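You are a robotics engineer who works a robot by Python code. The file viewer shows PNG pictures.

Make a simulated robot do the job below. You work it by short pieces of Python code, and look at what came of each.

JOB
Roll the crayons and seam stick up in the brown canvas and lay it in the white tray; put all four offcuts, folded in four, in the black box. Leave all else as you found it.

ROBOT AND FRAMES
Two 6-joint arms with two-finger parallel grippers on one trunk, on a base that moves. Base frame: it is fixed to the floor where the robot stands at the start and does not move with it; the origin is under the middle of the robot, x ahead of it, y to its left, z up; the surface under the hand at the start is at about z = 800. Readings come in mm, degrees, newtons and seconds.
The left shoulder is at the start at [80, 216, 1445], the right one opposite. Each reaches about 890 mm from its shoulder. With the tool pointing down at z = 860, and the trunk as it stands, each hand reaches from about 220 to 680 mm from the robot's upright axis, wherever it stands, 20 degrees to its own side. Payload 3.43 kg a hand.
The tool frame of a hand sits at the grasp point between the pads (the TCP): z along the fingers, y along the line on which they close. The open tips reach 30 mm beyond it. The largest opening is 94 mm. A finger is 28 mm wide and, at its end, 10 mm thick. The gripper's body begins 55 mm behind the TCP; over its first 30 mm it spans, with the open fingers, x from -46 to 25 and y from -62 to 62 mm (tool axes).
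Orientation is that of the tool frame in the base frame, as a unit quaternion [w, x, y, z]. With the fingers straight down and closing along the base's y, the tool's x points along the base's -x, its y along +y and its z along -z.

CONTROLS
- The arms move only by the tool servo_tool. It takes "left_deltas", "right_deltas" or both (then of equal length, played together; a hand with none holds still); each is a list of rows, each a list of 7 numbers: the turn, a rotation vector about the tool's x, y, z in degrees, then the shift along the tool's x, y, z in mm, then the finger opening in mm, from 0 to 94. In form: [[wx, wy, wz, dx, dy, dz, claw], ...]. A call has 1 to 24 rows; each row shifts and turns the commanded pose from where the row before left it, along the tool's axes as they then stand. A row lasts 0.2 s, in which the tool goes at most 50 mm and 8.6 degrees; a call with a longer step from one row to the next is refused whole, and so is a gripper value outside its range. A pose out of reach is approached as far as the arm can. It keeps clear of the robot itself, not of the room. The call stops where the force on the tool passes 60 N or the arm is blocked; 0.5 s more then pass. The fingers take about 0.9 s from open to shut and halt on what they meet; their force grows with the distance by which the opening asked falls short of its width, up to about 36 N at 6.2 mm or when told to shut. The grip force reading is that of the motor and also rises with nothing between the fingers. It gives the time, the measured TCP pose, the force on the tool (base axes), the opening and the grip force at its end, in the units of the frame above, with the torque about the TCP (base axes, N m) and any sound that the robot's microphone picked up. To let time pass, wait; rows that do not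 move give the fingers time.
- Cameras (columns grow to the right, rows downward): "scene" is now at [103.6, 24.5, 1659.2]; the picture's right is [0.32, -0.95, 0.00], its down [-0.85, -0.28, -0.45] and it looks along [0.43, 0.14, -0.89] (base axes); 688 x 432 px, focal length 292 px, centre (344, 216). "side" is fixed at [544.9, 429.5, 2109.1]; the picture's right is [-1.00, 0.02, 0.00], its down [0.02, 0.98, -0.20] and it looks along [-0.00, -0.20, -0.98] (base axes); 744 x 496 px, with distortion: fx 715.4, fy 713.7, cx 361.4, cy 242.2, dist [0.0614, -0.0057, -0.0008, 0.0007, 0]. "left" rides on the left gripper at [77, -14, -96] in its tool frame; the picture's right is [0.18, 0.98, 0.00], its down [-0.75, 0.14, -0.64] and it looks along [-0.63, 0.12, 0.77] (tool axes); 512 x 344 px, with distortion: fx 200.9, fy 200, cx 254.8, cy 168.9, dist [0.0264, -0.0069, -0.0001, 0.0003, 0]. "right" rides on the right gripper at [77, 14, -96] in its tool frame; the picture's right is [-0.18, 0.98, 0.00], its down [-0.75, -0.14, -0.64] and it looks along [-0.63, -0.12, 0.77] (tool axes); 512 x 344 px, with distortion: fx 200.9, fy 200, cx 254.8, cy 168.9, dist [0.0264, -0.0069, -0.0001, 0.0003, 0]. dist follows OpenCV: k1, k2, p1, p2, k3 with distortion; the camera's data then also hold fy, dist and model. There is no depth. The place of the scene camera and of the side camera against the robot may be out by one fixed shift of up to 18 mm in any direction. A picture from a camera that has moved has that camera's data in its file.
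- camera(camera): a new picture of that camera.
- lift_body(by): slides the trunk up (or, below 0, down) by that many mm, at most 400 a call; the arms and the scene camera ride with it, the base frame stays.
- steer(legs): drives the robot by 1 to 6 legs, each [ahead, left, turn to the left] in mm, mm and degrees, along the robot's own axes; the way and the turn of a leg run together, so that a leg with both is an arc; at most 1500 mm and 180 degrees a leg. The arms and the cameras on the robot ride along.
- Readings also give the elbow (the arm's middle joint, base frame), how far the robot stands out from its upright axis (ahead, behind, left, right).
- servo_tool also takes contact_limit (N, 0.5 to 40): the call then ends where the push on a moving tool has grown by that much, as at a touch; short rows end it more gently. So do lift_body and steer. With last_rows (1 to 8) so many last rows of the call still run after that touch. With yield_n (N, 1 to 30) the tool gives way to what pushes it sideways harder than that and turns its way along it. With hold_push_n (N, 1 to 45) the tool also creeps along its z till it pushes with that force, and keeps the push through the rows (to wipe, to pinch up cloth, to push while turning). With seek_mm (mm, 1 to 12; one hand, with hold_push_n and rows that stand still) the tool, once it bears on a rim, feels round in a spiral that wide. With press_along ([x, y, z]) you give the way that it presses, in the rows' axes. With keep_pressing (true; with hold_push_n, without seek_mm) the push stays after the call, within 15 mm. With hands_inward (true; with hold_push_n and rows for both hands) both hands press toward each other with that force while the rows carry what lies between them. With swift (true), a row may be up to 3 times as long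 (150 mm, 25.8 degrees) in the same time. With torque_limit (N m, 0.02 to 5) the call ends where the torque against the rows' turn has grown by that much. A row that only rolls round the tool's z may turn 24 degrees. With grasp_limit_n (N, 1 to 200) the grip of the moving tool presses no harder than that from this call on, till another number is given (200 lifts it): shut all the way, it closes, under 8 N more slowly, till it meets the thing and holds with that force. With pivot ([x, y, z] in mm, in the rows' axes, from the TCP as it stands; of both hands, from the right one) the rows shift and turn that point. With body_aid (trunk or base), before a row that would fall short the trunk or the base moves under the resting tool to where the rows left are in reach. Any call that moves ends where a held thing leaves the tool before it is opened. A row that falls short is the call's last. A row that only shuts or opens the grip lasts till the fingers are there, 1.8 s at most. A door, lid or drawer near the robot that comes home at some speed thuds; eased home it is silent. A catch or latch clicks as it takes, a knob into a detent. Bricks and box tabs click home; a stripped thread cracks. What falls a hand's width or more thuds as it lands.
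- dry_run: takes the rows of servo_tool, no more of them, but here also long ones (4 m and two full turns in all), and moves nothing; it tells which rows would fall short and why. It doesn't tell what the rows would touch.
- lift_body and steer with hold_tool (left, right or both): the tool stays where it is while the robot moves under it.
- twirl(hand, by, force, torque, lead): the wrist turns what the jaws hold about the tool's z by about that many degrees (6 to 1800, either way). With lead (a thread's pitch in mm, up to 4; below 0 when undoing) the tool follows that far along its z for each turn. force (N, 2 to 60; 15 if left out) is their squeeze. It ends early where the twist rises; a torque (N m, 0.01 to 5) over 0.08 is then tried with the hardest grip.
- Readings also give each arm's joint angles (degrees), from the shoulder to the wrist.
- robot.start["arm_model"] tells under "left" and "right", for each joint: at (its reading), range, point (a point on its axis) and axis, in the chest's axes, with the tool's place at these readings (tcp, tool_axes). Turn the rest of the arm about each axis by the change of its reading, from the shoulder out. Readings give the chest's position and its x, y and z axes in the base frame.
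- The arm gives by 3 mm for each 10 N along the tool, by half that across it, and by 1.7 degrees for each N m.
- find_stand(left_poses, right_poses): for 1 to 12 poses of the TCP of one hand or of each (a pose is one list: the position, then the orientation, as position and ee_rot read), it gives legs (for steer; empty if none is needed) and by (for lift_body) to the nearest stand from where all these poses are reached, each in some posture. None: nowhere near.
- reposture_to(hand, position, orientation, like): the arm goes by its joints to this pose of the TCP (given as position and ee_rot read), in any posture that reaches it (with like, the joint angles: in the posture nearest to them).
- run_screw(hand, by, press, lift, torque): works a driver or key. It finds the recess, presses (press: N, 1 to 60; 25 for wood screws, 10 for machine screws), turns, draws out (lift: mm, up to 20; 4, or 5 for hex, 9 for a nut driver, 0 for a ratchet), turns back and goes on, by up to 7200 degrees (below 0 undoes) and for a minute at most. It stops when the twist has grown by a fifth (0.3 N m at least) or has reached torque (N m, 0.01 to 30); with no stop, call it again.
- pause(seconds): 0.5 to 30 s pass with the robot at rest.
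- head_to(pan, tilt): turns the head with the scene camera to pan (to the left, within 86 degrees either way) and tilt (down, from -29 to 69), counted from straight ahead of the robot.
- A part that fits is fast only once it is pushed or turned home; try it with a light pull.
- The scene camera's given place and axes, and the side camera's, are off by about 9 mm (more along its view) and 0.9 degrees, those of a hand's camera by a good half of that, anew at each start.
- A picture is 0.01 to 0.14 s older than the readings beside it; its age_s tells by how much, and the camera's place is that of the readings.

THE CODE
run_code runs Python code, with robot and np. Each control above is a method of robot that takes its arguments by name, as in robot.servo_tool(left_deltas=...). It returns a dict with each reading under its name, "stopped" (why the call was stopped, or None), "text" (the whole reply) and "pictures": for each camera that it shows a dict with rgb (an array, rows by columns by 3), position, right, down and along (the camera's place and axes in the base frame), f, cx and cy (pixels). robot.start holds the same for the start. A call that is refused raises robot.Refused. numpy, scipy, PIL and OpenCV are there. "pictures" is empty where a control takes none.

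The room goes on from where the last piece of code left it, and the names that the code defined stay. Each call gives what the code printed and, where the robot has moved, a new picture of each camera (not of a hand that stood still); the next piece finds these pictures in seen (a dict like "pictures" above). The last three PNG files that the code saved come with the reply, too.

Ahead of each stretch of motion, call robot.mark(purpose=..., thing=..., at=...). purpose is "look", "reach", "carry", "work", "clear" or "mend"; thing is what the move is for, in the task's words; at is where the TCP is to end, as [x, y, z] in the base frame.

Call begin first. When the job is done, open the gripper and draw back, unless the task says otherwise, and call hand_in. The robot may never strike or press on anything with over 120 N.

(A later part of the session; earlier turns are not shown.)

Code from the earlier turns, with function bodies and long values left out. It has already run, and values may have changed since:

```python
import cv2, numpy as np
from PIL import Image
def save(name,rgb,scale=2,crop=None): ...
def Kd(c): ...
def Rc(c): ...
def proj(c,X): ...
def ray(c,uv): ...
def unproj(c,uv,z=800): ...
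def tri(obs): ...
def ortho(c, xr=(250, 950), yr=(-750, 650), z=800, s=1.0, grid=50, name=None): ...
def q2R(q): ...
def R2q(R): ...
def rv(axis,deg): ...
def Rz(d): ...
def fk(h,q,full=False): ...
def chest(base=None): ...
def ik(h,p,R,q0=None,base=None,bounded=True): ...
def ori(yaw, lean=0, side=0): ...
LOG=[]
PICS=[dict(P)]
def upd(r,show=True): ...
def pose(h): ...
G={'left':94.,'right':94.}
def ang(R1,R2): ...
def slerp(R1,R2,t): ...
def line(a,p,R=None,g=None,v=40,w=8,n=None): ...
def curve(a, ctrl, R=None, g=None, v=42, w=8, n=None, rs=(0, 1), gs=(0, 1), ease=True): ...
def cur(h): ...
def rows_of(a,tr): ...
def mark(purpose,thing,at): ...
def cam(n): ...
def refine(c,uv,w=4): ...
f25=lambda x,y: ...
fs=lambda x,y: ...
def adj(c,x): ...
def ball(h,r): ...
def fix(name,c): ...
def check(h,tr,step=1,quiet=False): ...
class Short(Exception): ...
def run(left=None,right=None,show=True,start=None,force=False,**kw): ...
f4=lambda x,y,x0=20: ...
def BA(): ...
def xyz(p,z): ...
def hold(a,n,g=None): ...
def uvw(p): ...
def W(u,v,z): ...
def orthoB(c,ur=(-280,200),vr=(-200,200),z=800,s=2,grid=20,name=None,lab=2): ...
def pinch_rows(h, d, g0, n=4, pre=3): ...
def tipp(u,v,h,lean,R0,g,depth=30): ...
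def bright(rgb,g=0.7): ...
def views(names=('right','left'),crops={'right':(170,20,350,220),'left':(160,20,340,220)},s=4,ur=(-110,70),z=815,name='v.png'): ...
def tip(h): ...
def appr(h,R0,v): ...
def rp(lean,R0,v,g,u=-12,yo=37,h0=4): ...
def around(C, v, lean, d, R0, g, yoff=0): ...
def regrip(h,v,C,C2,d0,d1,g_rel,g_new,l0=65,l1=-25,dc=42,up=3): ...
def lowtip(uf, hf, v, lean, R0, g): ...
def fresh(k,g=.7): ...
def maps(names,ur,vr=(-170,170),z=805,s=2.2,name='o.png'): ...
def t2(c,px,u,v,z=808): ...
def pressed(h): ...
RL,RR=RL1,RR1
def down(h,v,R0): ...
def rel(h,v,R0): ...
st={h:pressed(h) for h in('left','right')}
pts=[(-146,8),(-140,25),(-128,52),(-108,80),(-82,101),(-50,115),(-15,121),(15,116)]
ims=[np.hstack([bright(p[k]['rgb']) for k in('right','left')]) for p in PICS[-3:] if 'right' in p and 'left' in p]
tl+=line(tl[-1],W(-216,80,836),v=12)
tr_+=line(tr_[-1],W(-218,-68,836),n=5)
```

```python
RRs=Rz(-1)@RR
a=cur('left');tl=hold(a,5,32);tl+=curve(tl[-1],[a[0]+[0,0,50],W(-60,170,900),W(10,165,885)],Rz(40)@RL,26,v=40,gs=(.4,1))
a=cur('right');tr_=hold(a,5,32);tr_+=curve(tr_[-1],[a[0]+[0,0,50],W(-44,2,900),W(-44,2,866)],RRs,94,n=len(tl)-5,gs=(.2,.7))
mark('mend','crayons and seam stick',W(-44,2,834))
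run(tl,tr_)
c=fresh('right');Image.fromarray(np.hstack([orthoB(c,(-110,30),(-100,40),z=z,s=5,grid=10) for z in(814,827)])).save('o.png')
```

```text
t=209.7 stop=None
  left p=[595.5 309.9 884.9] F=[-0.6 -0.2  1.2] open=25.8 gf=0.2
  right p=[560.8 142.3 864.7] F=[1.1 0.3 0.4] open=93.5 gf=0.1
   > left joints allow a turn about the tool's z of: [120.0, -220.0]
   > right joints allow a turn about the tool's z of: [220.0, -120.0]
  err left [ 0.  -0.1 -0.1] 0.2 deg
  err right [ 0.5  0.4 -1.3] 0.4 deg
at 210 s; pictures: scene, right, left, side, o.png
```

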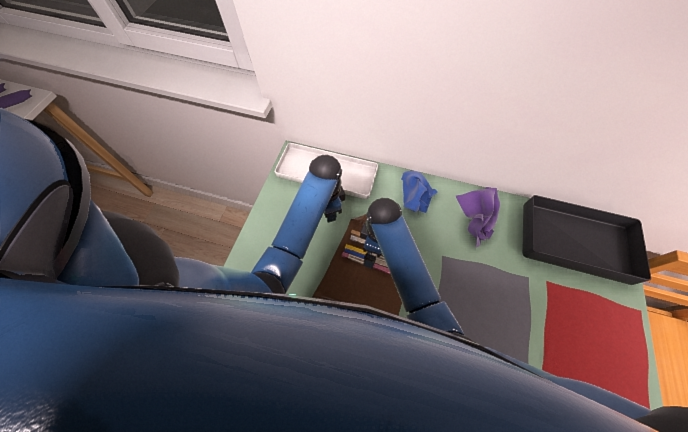

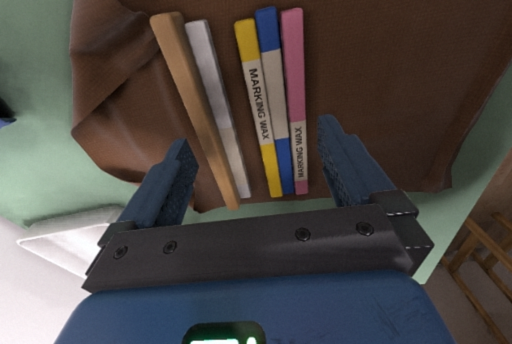

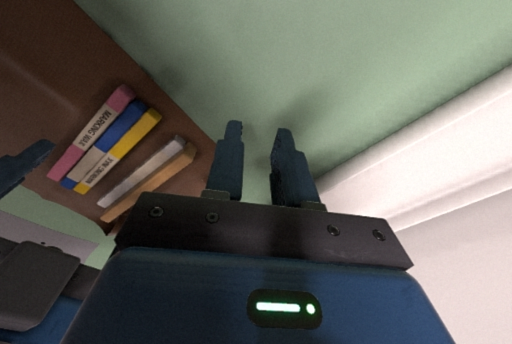

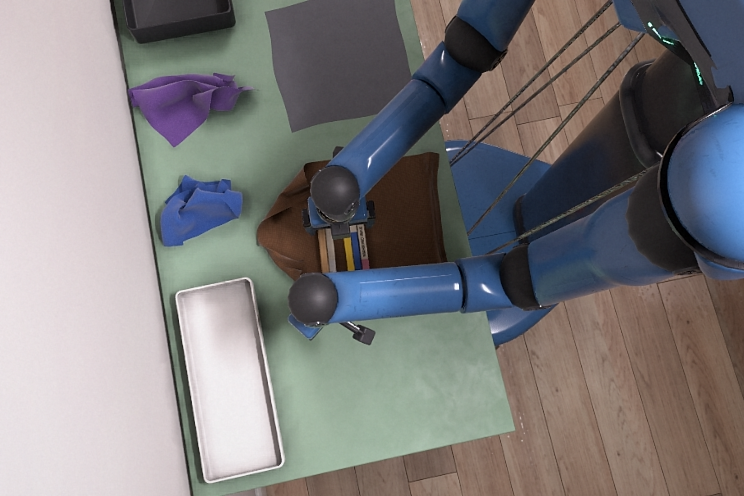

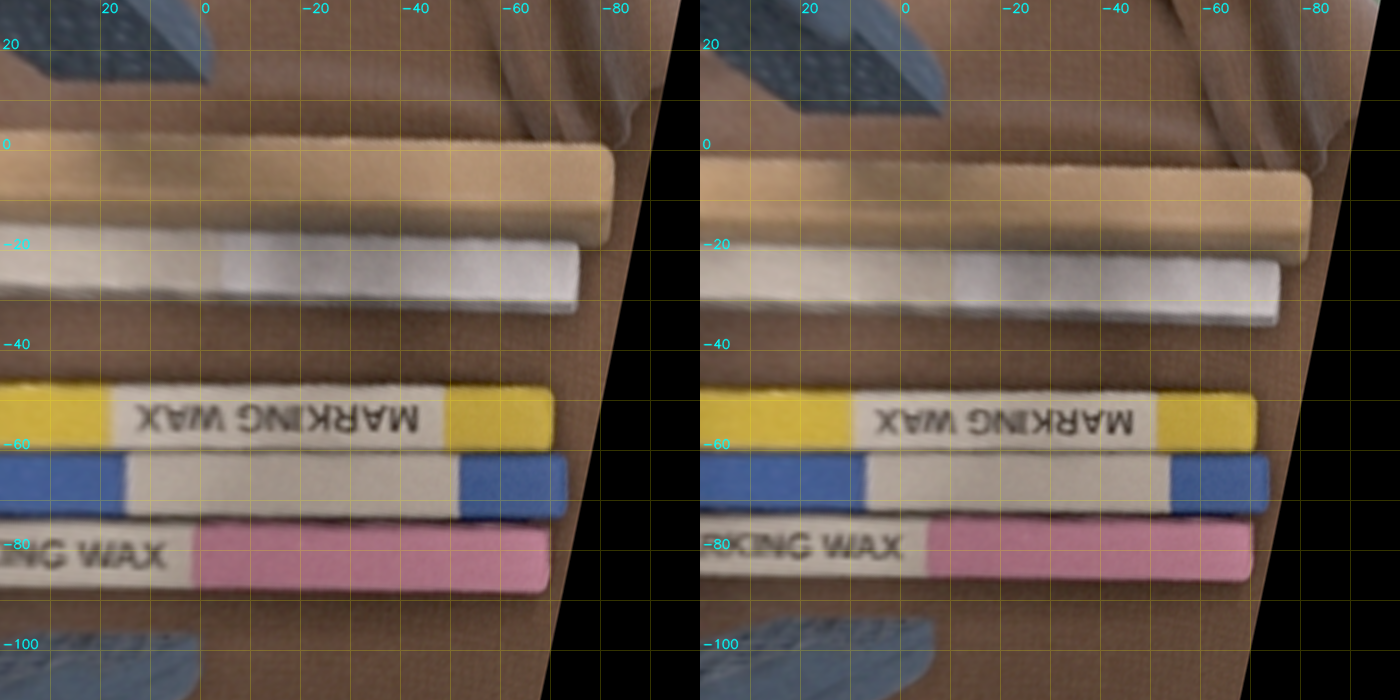

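```python
run(right=line(cur('right'),W(-45,4,835),RRs,n=5),show=False)
run(right=hold(cur('right'),1,0),grasp_limit_n=12)
a=cur('right');t=line(a,a[0]+[0,0,3],n=1);t+=line(t[-1],W(-37.5,-7,838),n=3);t+=line(t[-1],W(-37.5,-7,835),n=2)
t+=hold(t[-1],4,76);t+=line(t[-1],W(-37.5,-7,868),n=3)
t+=curve(t[-1],[W(0,-60,885),W(24,-78,862)],Rz(-72)@RR,30,gs=(0,.6))
tl=hold(cur('left'),len(t)-8)+curve(cur('left'),[W(50,90,885),W(54,66,862)],Rz(62)@RL,30,n=8)
mark('reach','brown canvas, flap corners',t[-1][0])
run(tl,t)
Image.fromarray(np.hstack([orthoB(fresh(k,.6),(-20,120),(-140,130),z=805,s=2.8,grid=10) for k in('left','right')])).save('o.png')
views(crops={'right':(130,0,380,220),'left':(130,0,380,220)},s=3,ur=(-90,130),name='v.png')
Image.fromarray(np.hstack([orthoB(fresh(k,.6),(-20,120),(-140,130),z=805,s=2.8,grid=10) for k in('left','right')])).save('o2.png')
```

```text
t=216.2 stop=None
  left p=[595.6 309.9 884.8] F=[-0.4 -0.2  1.2] open=25.8 gf=0.1
  right p=[559.1 143.1 834.6] F=[ 2.1  0.  -0.4] open=63.8 gf=9.4
   > right joints allow a turn about the tool's z of: [220.0, -120.0]
  err right [0.6 0.  0. ] 0.3 deg
t=221.9 stop=None
  left p=[650.7 216.1 861.3] F=[-2.3  0.1 -0.7] open=28.9 gf=0.1
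  right p=[636.7  70.4 863.2] F=[0.4 0.9 0.8] open=42.9 gf=0.1
   > left joints allow a turn about the tool's z of: [160.0, -180.0]
   > right joints allow a turn about the tool's z of: [160.0, -180.0]
  err left [ 0.3 -0.5 -0.7] 0.5 deg
  err right [-0.2  0.3  1.2] 0.4 deg
at 222 s; pictures: scene, right, left, side, v.png, o.png, o2.png
```

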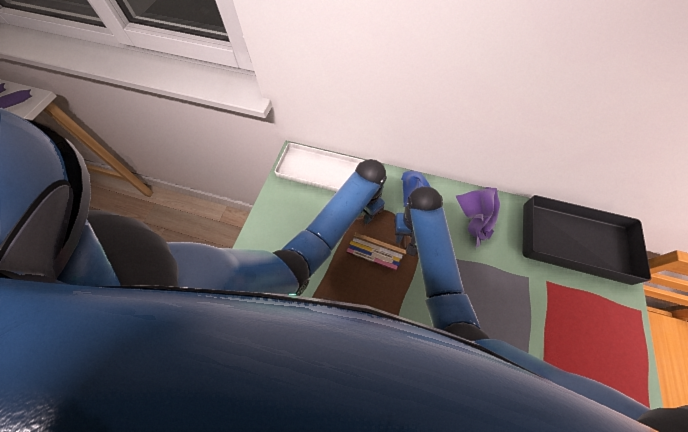

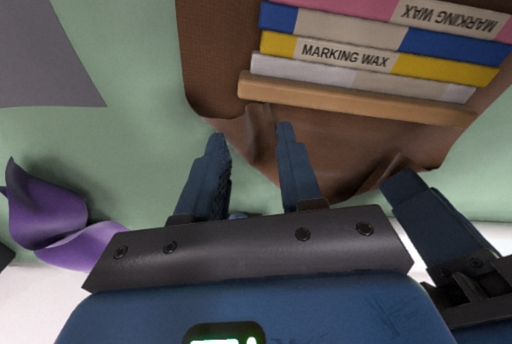

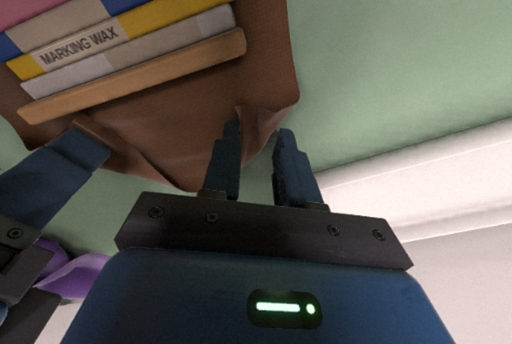

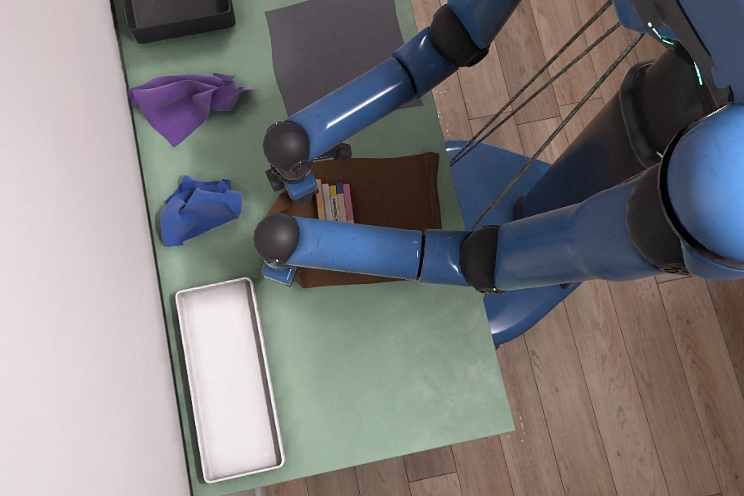

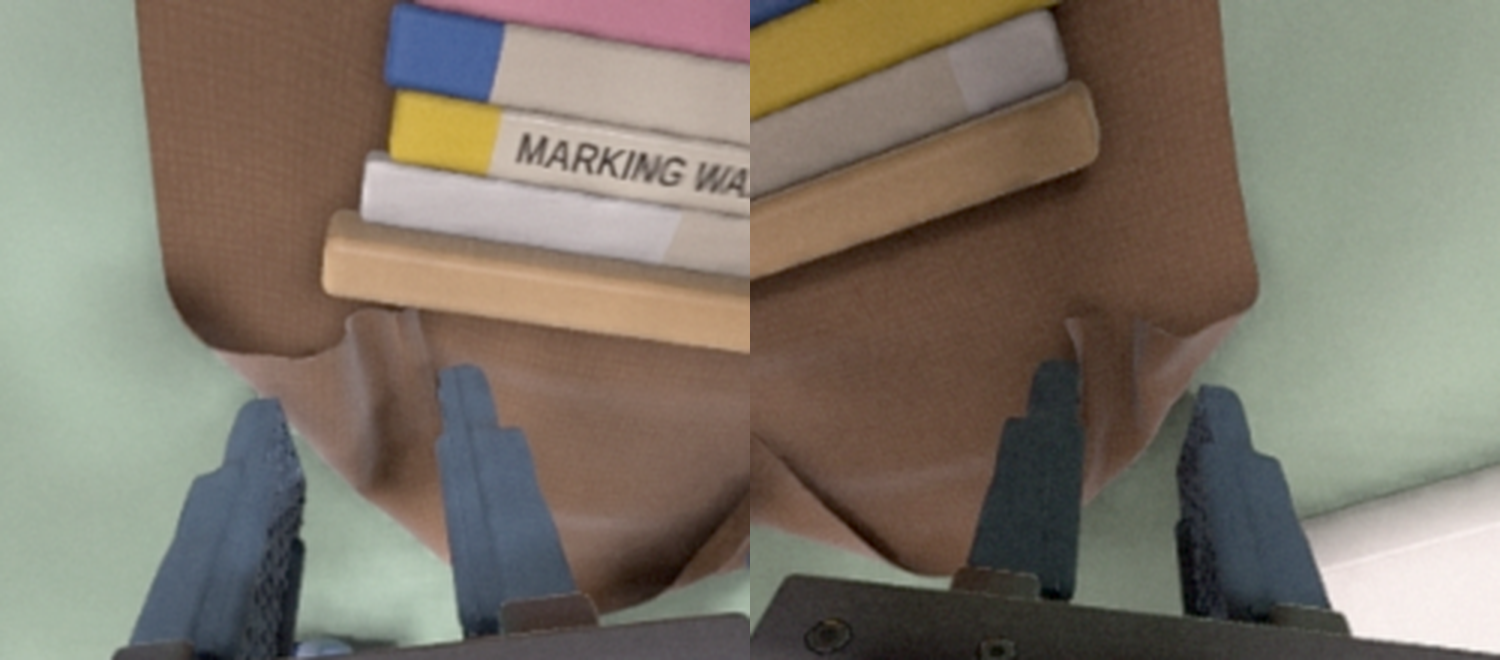

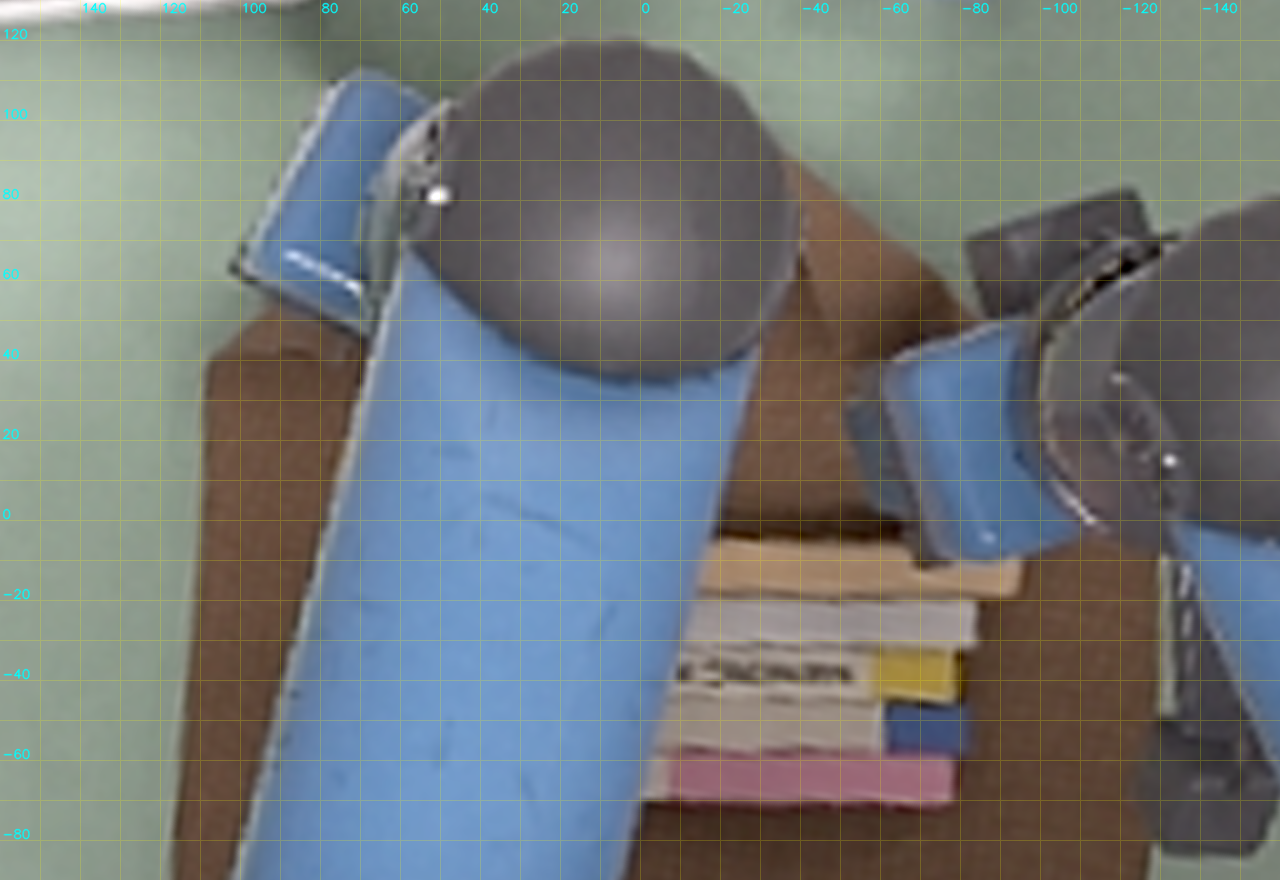

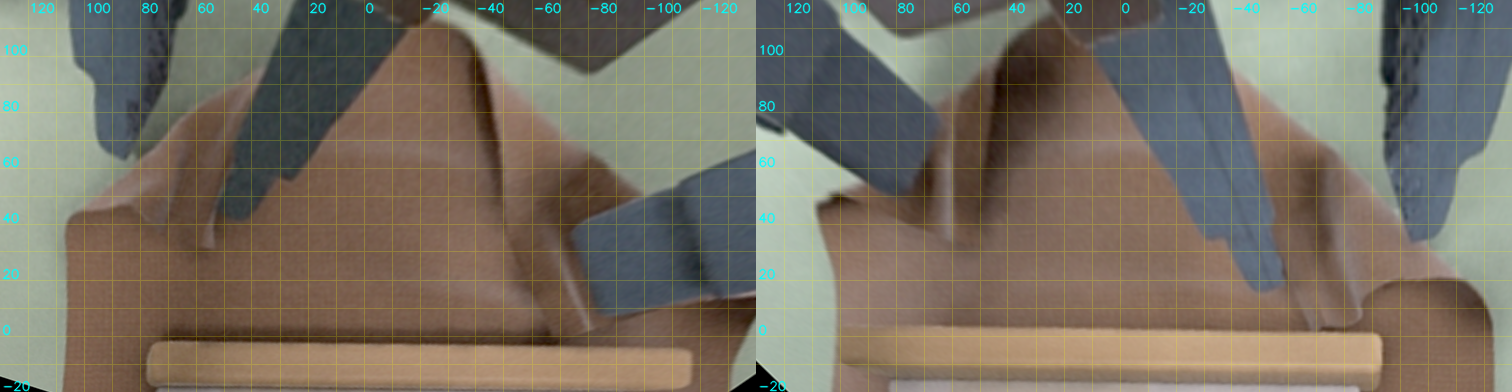

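```python
import inspect
ims=[fresh(k)['rgb'] for k in('left','right')]
save('v.png',np.hstack(ims),2)
maps(('side','scene'),(-290,170),(-190,190),z=805,s=2.2,name='o.png')
maps(('left','right'),(-120,140),(-150,150),z=808,s=3,name='o2.png')
print(tip('left'),tip('right'),G)
```

```text
[54.4 65.7 31.3] [ 24.  -77.6  33.2] {'left': 30.0, 'right': 30.0}
at 222 s; pictures: o.png, o2.png
```

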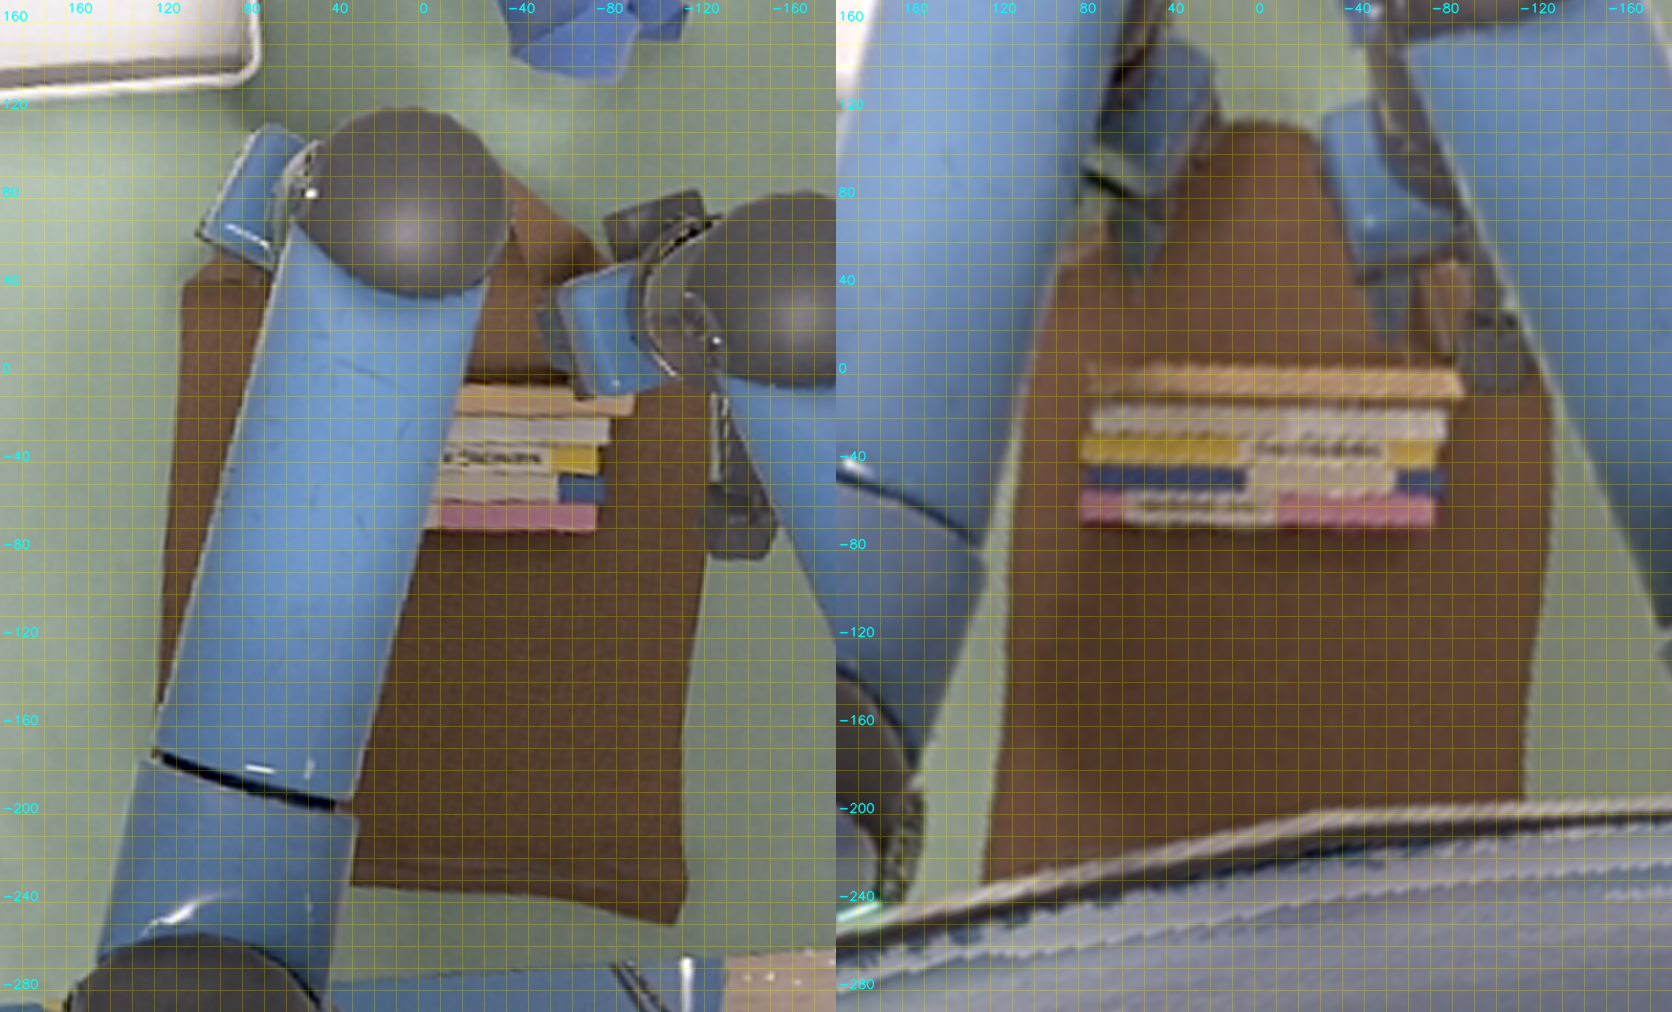

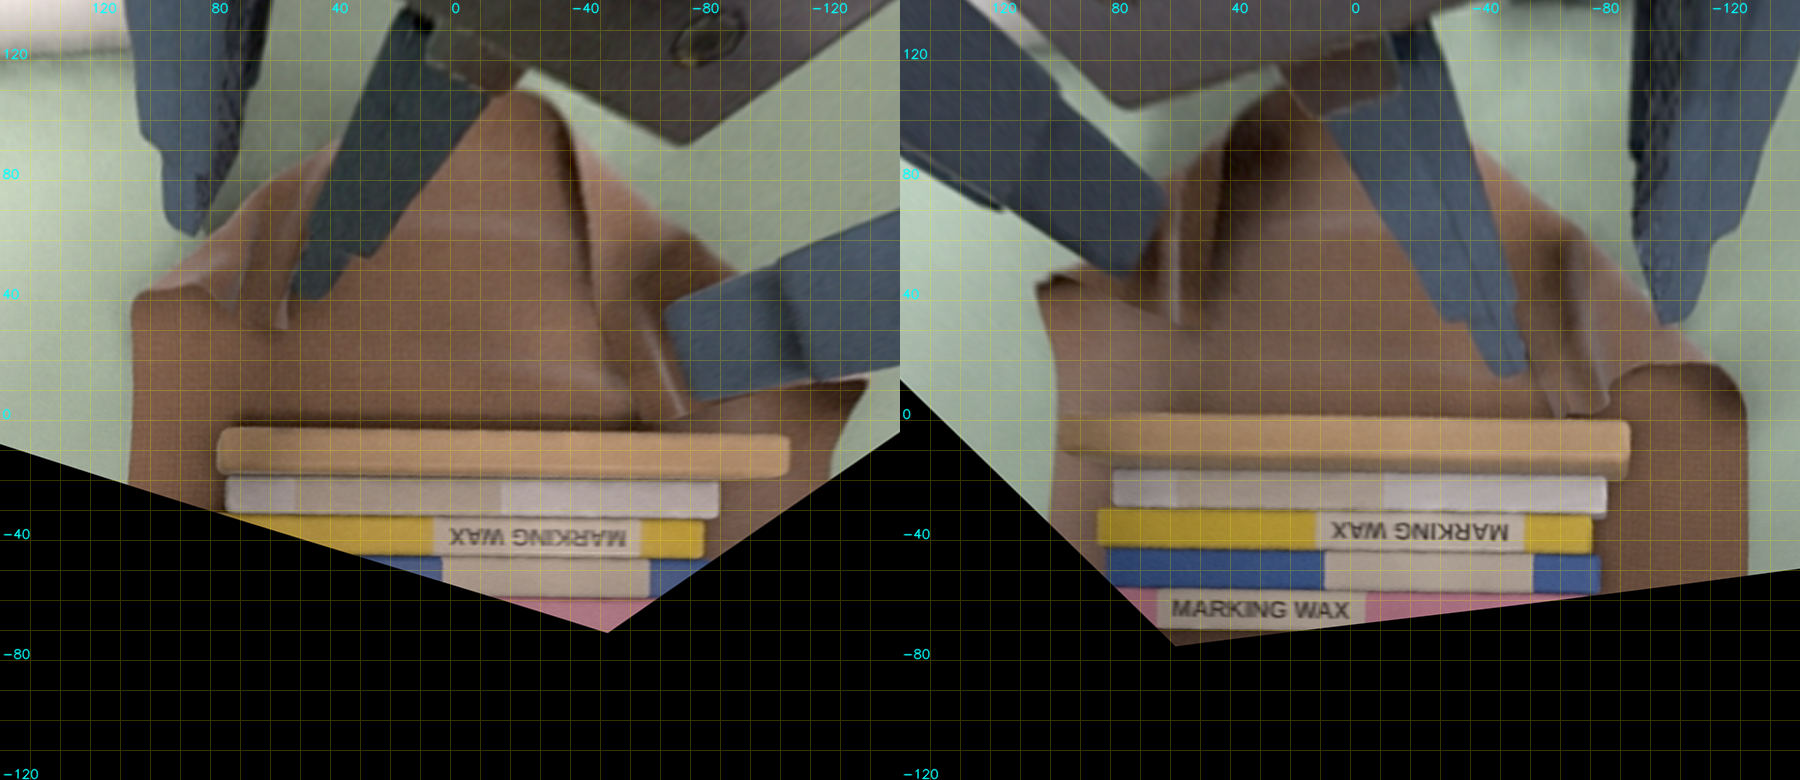

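View v.png

```text
The path v.png is not an absolute path, it should start with `/`. Maybe you meant /v.png?
```

```python
ims=[np.array(Image.fromarray(fresh(k)['rgb']).crop((130,40,390,300)).resize((910,910),Image.LANCZOS)) for k in('left','right')]
Image.fromarray(np.hstack(ims)).save('v2.png')
```

```text
at 222 s; pictures: v2.png
```

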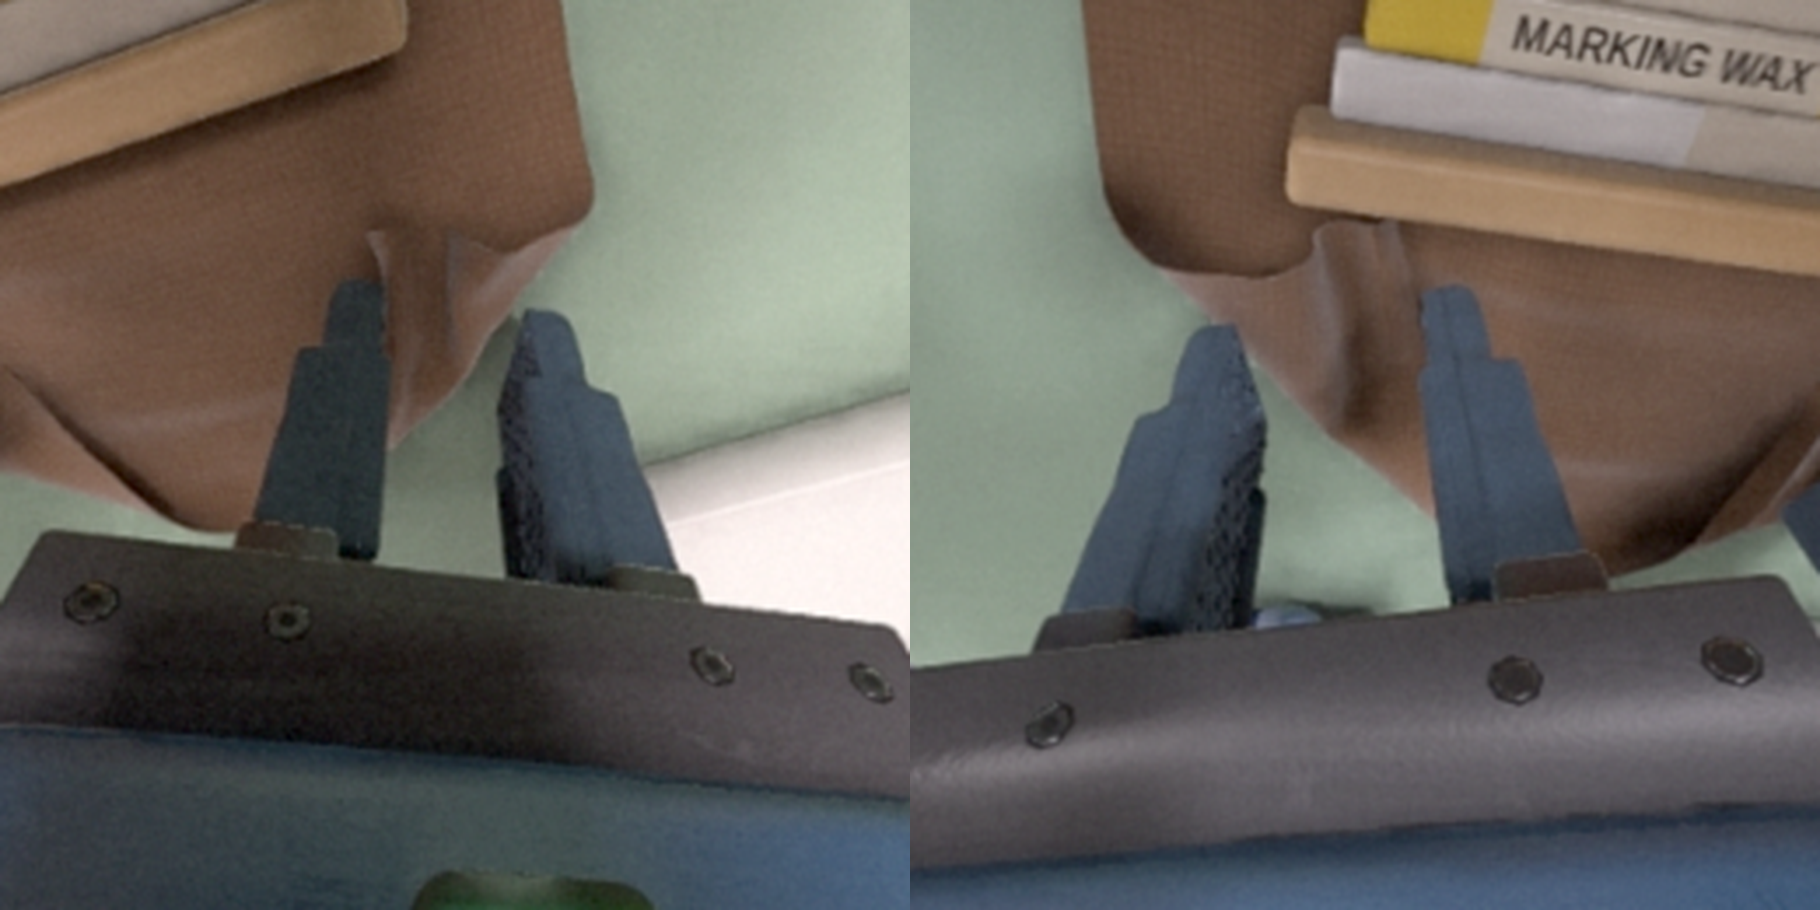

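```python
mark('reach','brown canvas (far corners)',W(54,66,833))
aL,aR=cur('left'),cur('right')
tl=line(aL,W(54,66,833.3),g=33,n=4); tr_=line(aR,W(25,-78,833.3),g=33,n=4)
tl+=hold(tl[-1],1); tr_+=hold(tr_[-1],1)
for g in (24,14,6,0,0,0,0):
    tl+=hold(tl[-1],1,g); tr_+=hold(tr_[-1],1,g)
r=run(tl,tr_,grasp_limit_n=200)
ims=[np.array(Image.fromarray(fresh(k)['rgb']).crop((130,40,390,300)).resize((910,910),Image.LANCZOS)) for k in('left','right')]
Image.fromarray(np.hstack(ims)).save('v2.png')
```

```text
t=226.2 stop=None
  left p=[650.1 216.6 833.9] F=[-1.4  1.2  1. ] open=2.5 gf=35.7
  right p=[637.6  69.5 833.4] F=[0.9 0.9 3.2] open=2.5 gf=35.7
   > left joints allow a turn about the tool's z of: [160.0, -180.0]
   > right joints allow a turn about the tool's z of: [160.0, -180.0]
  err left [-0.3  0.   0.6] 0.1 deg
  err right [-0.3 -0.7  0.1] 0.3 deg
at 226 s; pictures: scene, right, left, side, v2.png
```

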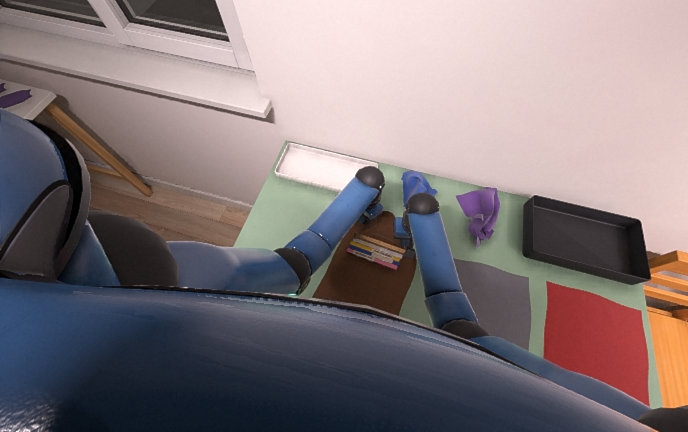

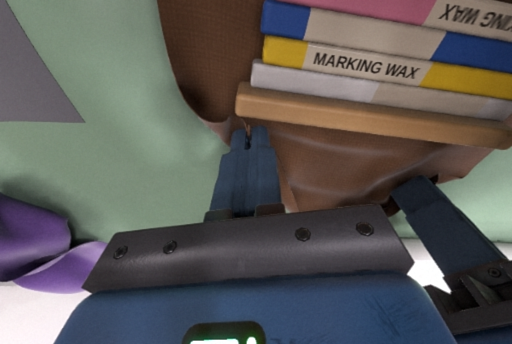

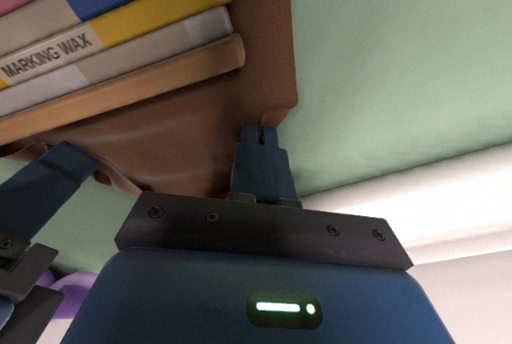

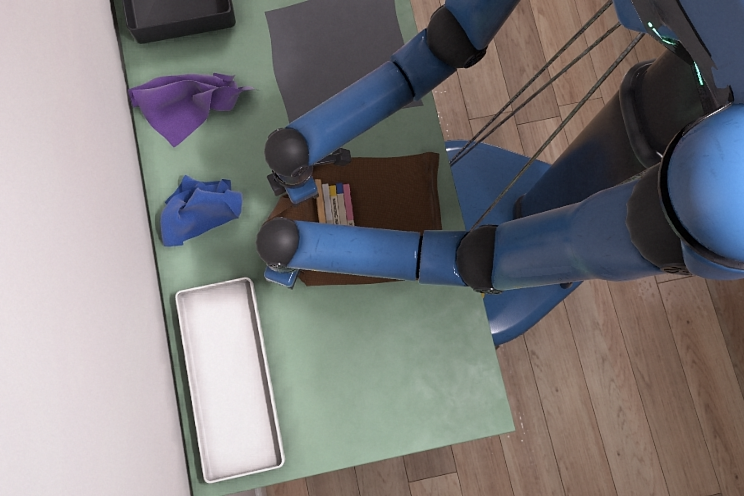

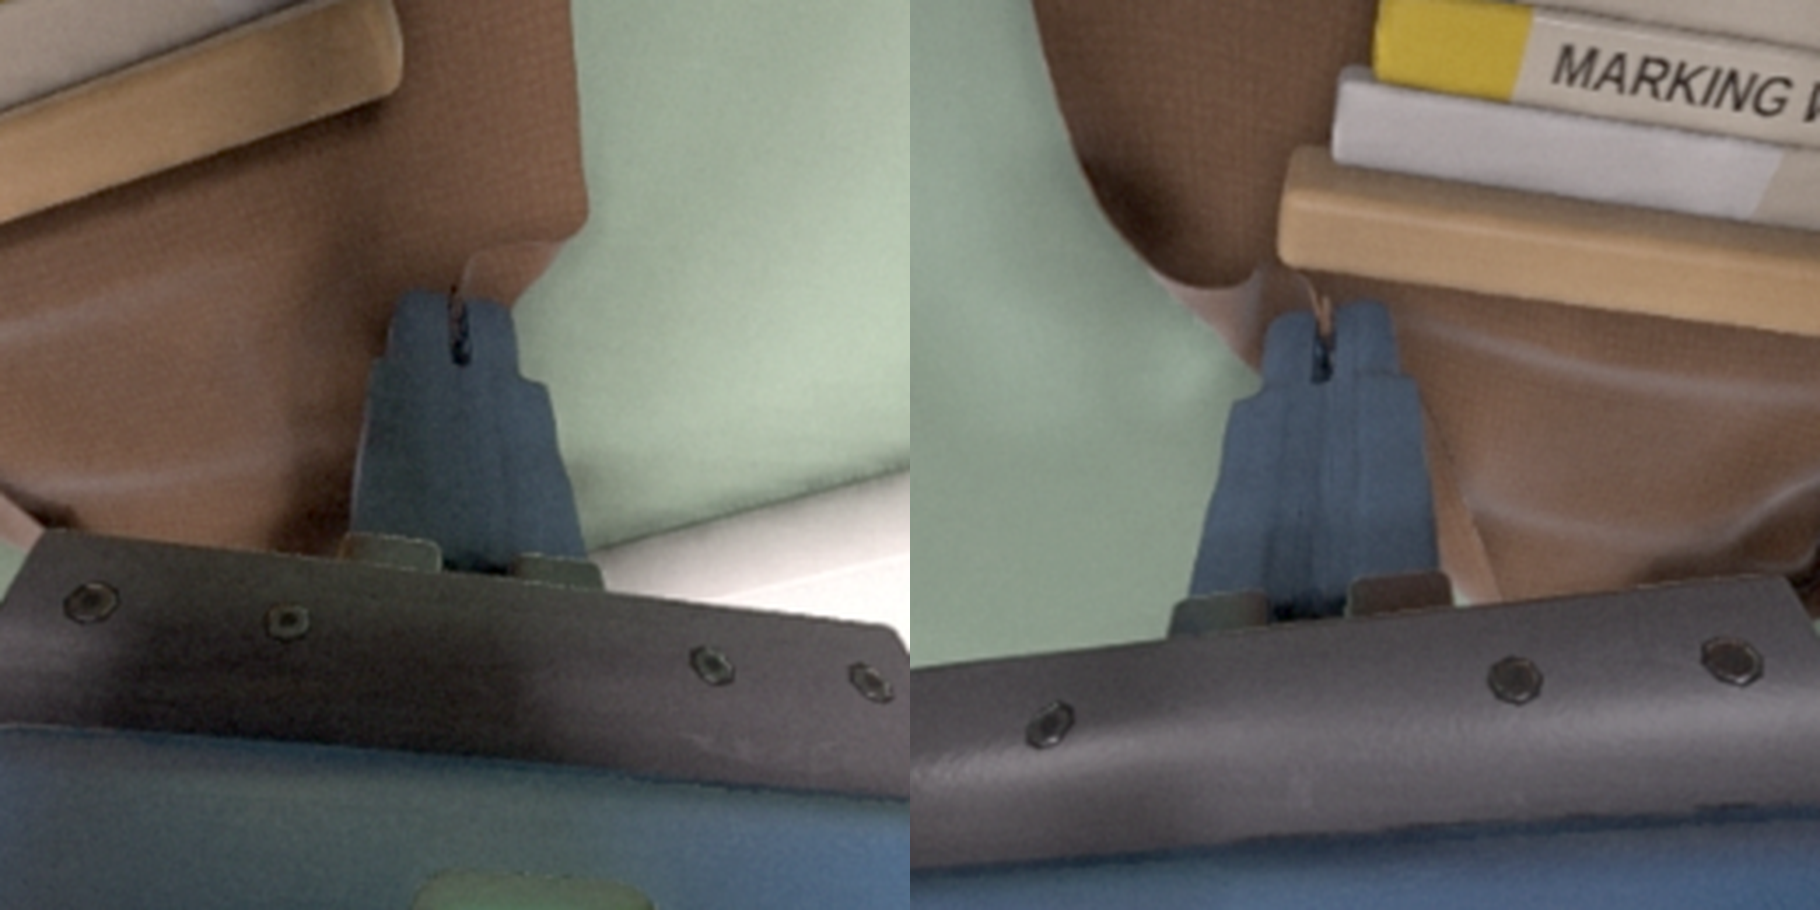

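```python
mark('work','brown canvas (flap over the crayons)',W(12,84,888))
aL,aR=cur('left'),cur('right')
tl=curve(aL,[W(50,68,870),W(12,84,888)],R=RL,n=14,rs=(0.15,1)); tr_=curve(aR,[W(28,-80,870),W(12,-102,888)],R=RR,n=14,rs=(0.15,1))
r=run(tl,tr_)
save('v2.png',np.hstack([fresh(k)['rgb'] for k in('left','right')]),1.8)
maps(('side','scene'),(-200,140),(-190,190),z=815,s=2.2,name='o.png')
```

```text
t=229.6 stop=None
  left p=[607.3 230.2 887.2] F=[-1.8  0.1  0.4] open=2.5 gf=36.1
  right p=[627.8  45.5 886.9] F=[0.1 1.1 0.3] open=2.5 gf=36.1
   > left joints allow a turn about the tool's z of: [90.0, -240.0]
   > right joints allow a turn about the tool's z of: [240.0, -100.0]
  err left [ 0.6  0.5 -0.8] 0.3 deg
  err right [ 0.1  0.6 -1.1] 0.0 deg
at 230 s; pictures: scene, right, left, side, v2.png, o.png
```

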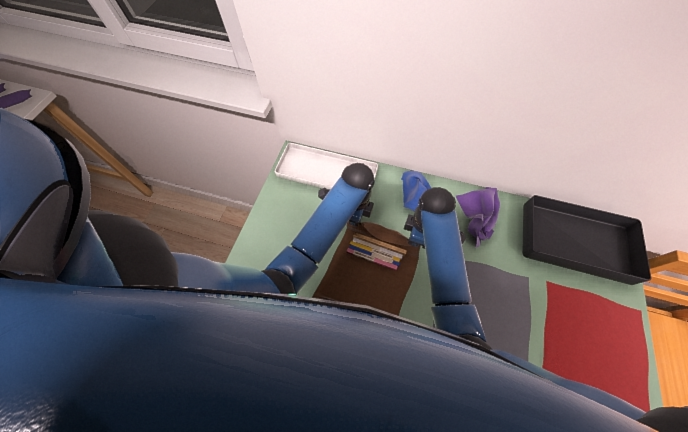

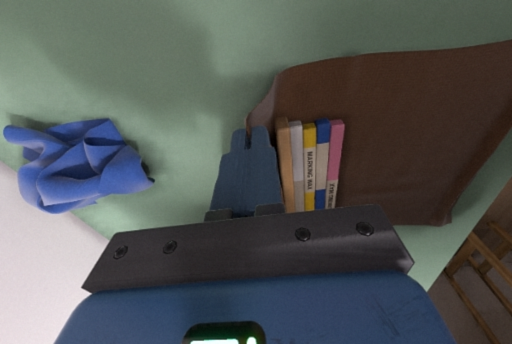

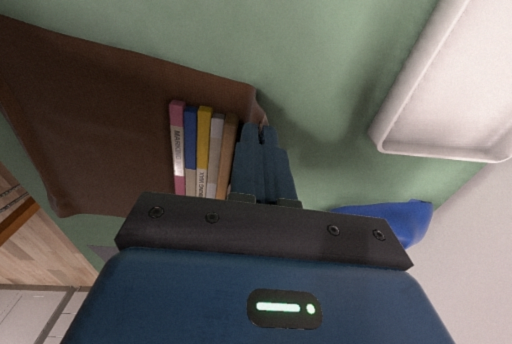

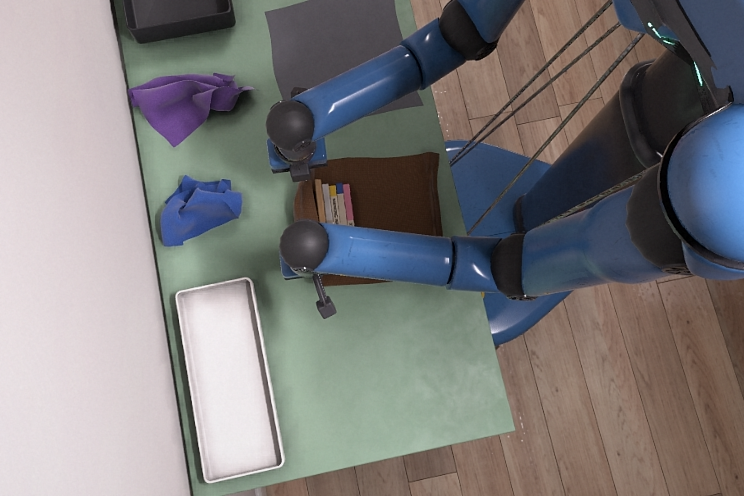

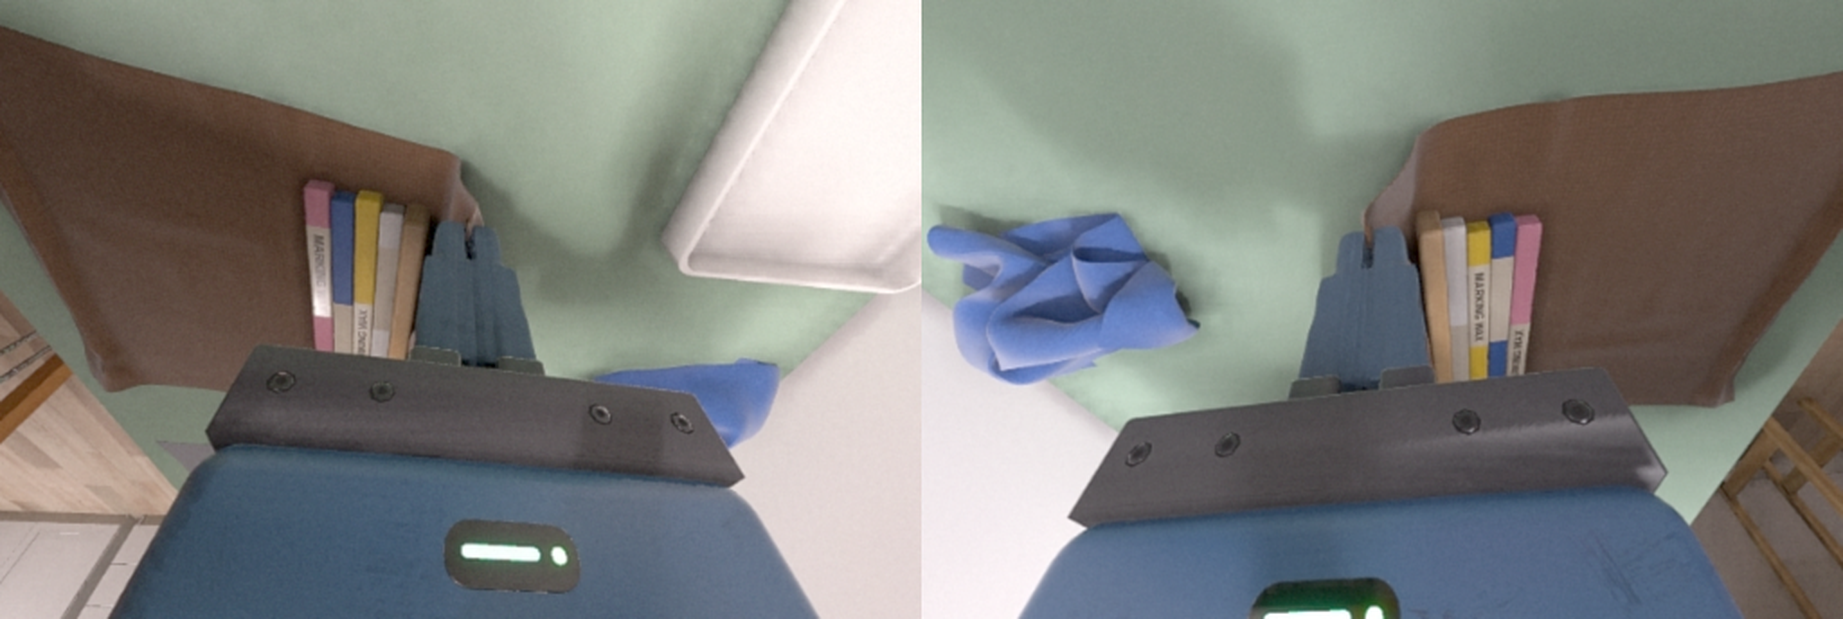

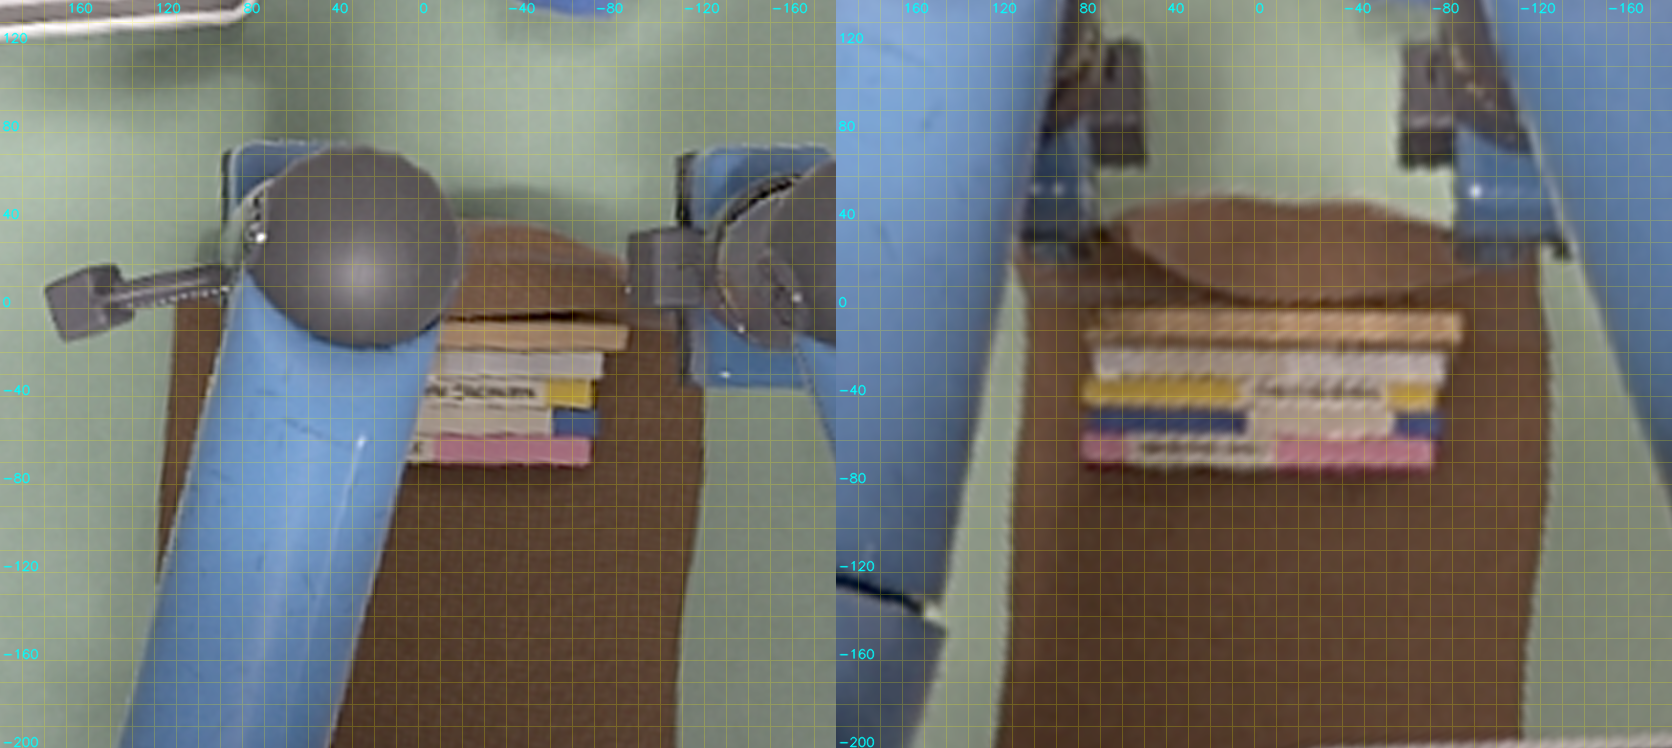

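```python
mark('work','brown canvas (flap over the crayons)',W(-58,94,868))
aL,aR=cur('left'),cur('right')
tl=curve(aL,[W(-25,90,900),W(-58,94,868)],n=12); tr_=curve(aR,[W(-25,-106,900),W(-58,-108,868)],n=12)
r=run(tl,tr_)
save('v2.png',np.hstack([fresh(k)['rgb'] for k in('left','right')]),1.8)
maps(('side','scene'),(-200,140),(-190,190),z=815,s=2.2,name='o.png')
```

```text
t=232.4 stop=None
  left p=[535.4 231.1 867.7] F=[-1.1 -0.4  1.2] open=2.5 gf=36.2
  right p=[558.2  30.2 868. ] F=[2.2 2.  1.1] open=2.5 gf=36.0
   > left joints allow a turn about the tool's z of: [90.0, -240.0]
   > right joints allow a turn about the tool's z of: [230.0, -100.0]
  err left [-0.6 -0.6 -0.3] 0.1 deg
  err right [-0.6 -0.8  0. ] 0.2 deg
at 232 s; pictures: scene, right, left, side, v2.png, o.png
```

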